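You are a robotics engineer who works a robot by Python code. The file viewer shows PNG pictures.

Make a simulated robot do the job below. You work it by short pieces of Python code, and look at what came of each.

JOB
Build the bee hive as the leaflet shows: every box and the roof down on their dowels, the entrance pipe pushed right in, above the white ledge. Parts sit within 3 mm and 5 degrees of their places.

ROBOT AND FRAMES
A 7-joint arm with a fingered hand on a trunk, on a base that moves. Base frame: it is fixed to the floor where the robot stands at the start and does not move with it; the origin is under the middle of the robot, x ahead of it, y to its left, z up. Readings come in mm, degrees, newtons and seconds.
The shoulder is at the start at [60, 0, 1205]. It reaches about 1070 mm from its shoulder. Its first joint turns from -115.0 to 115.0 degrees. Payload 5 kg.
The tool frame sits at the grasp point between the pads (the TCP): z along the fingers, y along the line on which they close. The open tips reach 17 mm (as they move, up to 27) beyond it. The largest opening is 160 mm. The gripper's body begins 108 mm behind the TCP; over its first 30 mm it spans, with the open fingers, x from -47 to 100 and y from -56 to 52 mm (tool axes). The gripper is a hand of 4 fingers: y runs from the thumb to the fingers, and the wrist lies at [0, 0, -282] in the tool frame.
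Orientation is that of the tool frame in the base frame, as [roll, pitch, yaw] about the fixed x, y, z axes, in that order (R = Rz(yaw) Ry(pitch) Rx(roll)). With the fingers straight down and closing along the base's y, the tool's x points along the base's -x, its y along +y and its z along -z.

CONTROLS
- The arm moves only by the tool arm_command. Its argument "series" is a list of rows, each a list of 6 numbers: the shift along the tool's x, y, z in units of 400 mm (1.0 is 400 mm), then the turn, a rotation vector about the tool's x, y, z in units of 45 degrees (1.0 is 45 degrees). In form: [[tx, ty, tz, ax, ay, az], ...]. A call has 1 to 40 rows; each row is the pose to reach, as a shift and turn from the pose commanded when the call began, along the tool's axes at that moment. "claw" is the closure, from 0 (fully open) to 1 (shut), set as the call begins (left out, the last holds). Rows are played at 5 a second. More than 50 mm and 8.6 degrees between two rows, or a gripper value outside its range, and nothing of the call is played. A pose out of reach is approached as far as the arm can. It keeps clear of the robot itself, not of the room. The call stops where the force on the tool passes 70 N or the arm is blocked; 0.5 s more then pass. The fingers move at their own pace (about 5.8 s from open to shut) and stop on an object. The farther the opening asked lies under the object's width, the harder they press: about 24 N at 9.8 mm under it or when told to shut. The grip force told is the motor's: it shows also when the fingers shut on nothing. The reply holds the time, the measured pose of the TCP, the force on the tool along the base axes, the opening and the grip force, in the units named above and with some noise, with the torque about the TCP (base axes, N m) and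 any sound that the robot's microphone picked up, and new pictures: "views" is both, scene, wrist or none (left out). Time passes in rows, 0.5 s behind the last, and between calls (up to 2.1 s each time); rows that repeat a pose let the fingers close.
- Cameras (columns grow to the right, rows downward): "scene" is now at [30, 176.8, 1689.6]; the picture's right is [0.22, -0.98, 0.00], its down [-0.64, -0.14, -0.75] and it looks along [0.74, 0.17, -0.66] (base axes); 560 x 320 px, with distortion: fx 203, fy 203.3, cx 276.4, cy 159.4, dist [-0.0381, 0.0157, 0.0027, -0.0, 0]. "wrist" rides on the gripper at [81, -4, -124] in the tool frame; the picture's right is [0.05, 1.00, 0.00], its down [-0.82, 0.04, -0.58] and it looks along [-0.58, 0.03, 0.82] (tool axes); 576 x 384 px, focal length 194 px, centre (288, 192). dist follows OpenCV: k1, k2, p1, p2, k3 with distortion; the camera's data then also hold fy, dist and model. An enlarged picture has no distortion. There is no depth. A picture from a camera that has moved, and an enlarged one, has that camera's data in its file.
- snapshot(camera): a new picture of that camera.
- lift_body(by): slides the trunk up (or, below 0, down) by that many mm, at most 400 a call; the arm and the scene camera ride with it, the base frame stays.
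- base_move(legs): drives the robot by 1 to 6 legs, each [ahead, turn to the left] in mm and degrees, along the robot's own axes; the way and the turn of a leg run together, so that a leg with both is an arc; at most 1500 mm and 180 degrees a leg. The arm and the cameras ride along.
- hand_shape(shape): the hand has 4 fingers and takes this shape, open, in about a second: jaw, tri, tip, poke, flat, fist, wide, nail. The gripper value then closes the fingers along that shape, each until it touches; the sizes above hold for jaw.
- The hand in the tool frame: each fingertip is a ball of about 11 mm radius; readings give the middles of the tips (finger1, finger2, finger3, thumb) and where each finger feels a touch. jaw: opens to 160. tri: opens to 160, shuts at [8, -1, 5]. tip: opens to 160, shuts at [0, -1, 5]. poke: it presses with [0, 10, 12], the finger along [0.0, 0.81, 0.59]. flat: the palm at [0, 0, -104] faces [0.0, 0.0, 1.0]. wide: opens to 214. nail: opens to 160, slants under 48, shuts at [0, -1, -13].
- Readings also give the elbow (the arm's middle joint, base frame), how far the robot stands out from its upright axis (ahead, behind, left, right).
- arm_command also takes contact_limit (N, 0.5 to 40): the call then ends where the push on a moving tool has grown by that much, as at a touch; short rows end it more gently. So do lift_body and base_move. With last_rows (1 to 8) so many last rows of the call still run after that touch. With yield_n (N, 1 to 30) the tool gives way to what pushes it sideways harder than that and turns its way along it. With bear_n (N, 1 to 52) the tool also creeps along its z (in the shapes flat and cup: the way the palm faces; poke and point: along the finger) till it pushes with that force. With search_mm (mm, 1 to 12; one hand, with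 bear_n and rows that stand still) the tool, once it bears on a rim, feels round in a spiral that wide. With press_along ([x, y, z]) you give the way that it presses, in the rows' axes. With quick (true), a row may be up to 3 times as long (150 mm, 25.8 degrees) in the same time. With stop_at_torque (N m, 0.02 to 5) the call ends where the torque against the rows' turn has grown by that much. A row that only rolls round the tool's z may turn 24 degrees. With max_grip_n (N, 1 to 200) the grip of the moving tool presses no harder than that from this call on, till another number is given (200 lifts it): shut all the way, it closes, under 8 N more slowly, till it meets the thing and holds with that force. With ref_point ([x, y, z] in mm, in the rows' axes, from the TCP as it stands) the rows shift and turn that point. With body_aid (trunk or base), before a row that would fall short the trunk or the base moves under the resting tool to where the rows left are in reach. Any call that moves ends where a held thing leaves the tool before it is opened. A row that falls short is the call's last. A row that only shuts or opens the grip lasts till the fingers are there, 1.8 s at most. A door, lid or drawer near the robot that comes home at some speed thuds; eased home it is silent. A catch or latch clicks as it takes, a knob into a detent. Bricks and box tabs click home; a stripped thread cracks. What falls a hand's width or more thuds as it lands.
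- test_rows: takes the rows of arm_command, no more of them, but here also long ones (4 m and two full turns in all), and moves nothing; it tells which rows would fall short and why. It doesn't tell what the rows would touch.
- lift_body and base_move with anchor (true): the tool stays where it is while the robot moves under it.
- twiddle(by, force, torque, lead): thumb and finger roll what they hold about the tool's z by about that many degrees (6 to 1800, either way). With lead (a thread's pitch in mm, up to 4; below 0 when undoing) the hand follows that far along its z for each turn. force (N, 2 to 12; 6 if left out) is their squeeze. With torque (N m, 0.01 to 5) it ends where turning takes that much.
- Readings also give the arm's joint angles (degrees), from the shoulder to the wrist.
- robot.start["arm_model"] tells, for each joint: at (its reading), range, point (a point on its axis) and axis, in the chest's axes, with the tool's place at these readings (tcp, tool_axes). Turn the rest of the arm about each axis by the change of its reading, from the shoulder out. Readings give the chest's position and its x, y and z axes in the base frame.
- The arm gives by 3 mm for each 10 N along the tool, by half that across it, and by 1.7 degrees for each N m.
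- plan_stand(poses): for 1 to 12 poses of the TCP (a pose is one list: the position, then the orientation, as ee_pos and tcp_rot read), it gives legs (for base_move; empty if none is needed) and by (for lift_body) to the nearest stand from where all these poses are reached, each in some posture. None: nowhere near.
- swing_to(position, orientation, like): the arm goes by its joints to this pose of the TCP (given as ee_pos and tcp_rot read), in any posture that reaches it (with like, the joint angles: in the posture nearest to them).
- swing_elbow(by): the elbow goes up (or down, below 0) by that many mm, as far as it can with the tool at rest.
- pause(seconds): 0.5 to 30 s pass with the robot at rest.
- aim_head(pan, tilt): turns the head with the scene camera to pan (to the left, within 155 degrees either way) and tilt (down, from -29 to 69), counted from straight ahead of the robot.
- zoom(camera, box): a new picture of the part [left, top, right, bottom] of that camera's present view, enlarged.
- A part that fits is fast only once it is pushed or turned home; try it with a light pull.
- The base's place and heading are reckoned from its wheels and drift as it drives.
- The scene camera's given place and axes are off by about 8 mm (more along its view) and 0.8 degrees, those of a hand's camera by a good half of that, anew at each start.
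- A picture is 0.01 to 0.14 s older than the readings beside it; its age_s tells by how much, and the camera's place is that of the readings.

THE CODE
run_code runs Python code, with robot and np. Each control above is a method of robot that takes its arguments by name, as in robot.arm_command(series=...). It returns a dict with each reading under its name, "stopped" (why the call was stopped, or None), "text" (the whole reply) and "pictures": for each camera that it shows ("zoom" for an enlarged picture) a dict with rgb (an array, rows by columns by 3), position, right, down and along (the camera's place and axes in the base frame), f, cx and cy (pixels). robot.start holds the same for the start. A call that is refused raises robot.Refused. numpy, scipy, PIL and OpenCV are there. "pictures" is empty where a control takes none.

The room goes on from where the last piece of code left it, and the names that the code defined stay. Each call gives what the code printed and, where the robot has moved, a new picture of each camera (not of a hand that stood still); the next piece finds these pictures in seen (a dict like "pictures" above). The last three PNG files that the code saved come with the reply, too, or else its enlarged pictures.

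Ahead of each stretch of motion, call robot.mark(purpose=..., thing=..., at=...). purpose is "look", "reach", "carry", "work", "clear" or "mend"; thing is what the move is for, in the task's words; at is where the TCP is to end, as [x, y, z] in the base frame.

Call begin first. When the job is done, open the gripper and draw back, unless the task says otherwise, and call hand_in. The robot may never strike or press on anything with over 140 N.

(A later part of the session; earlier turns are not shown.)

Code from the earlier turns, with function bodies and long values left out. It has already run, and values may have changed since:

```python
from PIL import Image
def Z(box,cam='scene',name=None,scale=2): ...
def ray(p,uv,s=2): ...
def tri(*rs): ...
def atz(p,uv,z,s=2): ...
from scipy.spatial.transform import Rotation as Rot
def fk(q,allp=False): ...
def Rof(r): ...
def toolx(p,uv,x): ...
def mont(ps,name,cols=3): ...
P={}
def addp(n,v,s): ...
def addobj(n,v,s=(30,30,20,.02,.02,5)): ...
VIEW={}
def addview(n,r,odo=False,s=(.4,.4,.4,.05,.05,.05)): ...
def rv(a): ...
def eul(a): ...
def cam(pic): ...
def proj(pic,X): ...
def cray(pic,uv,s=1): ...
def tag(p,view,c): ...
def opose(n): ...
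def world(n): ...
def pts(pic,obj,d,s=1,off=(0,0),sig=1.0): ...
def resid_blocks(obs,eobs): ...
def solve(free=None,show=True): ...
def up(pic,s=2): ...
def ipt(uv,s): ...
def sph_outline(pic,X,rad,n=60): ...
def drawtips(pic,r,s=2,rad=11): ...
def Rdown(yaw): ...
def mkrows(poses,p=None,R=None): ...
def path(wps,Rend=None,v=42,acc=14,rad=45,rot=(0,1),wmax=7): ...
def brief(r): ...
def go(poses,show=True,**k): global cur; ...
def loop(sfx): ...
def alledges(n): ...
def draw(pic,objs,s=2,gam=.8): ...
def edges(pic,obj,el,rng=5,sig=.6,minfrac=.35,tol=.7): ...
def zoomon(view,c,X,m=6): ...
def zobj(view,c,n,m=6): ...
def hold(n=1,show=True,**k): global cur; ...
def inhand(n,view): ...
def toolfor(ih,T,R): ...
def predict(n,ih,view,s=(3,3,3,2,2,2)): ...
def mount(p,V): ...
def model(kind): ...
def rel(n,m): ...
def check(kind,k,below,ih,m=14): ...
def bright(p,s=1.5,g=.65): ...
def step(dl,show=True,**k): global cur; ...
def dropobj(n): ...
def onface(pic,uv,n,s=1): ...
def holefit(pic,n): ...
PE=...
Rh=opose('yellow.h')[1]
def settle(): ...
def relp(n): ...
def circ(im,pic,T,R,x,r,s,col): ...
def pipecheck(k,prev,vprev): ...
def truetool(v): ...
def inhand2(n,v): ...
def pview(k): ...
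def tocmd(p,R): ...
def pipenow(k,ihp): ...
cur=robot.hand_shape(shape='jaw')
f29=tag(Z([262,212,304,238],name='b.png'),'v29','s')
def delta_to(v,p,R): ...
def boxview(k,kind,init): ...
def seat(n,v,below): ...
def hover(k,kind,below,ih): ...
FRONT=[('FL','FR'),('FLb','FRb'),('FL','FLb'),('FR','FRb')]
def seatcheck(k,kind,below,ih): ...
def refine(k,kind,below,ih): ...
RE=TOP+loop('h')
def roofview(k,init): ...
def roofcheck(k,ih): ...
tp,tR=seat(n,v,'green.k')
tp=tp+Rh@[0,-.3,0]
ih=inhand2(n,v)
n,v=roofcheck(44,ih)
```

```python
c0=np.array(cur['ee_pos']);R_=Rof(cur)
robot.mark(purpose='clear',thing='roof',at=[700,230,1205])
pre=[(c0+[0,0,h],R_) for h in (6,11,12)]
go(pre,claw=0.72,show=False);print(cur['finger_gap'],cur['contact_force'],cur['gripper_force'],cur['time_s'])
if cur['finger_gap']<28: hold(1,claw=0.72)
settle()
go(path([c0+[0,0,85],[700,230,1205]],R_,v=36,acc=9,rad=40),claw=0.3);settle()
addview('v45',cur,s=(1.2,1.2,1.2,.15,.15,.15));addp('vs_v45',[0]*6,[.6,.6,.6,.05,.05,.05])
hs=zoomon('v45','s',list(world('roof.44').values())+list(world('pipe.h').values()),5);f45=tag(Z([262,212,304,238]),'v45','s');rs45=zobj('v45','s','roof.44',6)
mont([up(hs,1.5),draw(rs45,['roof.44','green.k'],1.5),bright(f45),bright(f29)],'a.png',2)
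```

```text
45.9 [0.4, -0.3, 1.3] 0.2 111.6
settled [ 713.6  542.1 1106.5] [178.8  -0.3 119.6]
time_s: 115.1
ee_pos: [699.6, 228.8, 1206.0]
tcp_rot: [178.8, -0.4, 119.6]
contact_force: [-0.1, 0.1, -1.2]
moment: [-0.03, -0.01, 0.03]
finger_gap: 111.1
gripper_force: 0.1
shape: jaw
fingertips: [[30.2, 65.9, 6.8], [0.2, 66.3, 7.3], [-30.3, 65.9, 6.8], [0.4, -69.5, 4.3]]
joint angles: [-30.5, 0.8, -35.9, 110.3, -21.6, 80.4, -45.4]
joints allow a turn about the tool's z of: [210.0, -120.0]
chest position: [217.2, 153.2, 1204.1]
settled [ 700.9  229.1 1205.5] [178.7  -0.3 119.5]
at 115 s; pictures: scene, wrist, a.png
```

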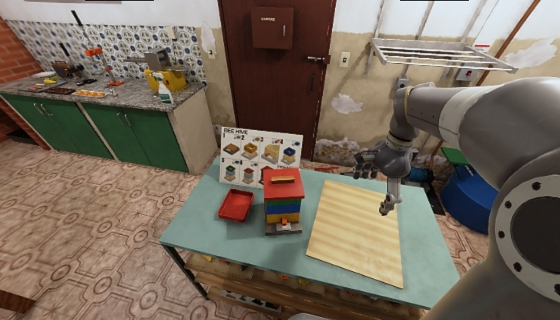

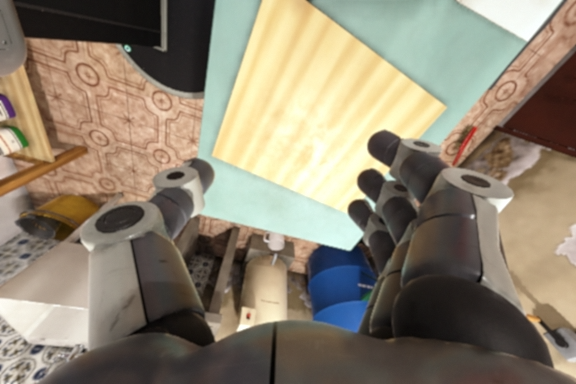

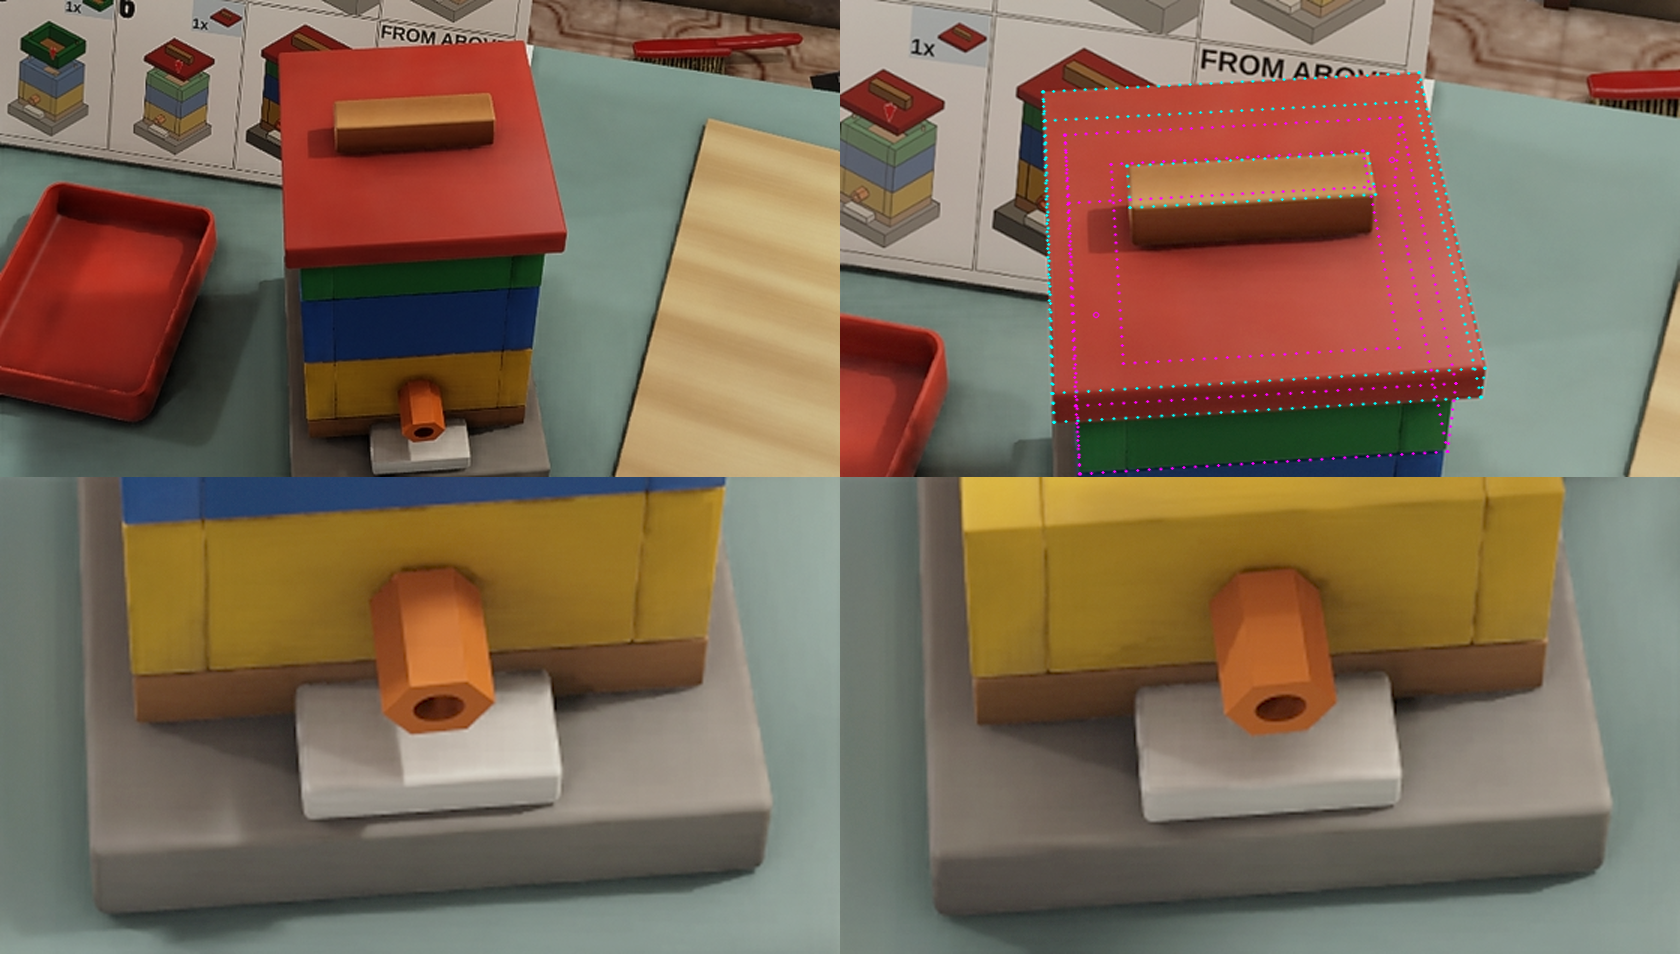

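```python
edges(f45,'yellow.k',FRONT[1:],rng=5,sig=.8);edges(hs,'blue.k',FRONT[1:],rng=3);edges(hs,'green.k',FRONT[1:],rng=3)
addobj('roof.45',P['o_roof.44'],(2,2,1,.5,.5,2));edges(rs45,'roof.45',RE+[('FLb','FRb')],rng=3,sig=.8)
solve(['vs_v45','o_roof.45'],show=False);rel('roof.45','green.k');rel('green.k','blue.k');rel('blue.k','yellow.k')
Tk=world('yellow.k')['hole'];Rk=opose('yellow.k')[1]
addobj('pipe.45',np.r_[Tk+Rk@[-1,0,0],0,-3,P['o_yellow.k'][5]+1],(3,3,.3,8,4,4))
for rng in(5,3): ne=edges(f45,'pipe.45',PE,rng=rng,sig=.6);solve(['o_pipe.45'],show=False)
T_,R__=opose('pipe.45');print(len(ne),'pipe',Rk.T@(T_-Tk),Rot.from_matrix(Rk.T@R__).as_euler('xyz',degrees=True))
Image.fromarray(draw(f45,['pipe.45'],2)).save('a.png')
```

```text
roof.45 on green.k rpy [0.04, -0.06, 0.14] holes minus dowels L,R: [[-0.54, -0.59, 1.69], [-0.25, -0.42, 1.68]]
green.k on blue.k rpy [-0.0, 0.0, -0.08] holes minus dowels L,R: [[0.33, -0.97, 0.09], [0.17, -1.07, 0.09]]
blue.k on yellow.k rpy [0.0, 0.0, -0.07] holes minus dowels L,R: [[0.08, 0.04, 1.0], [-0.05, -0.04, 1.0]]
10 pipe [-1.7 -0.3  0. ] [-1.8 -3.4  1.1]
at 115 s; pictures: a.png
```

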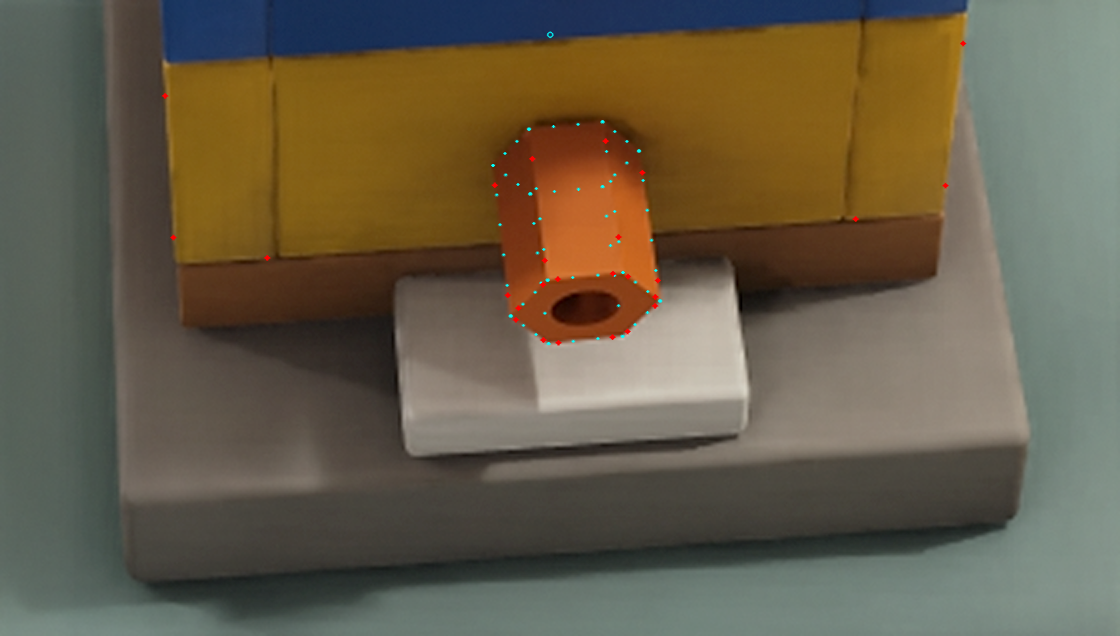

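Request:
hand_in()

```text
Handed in.
```

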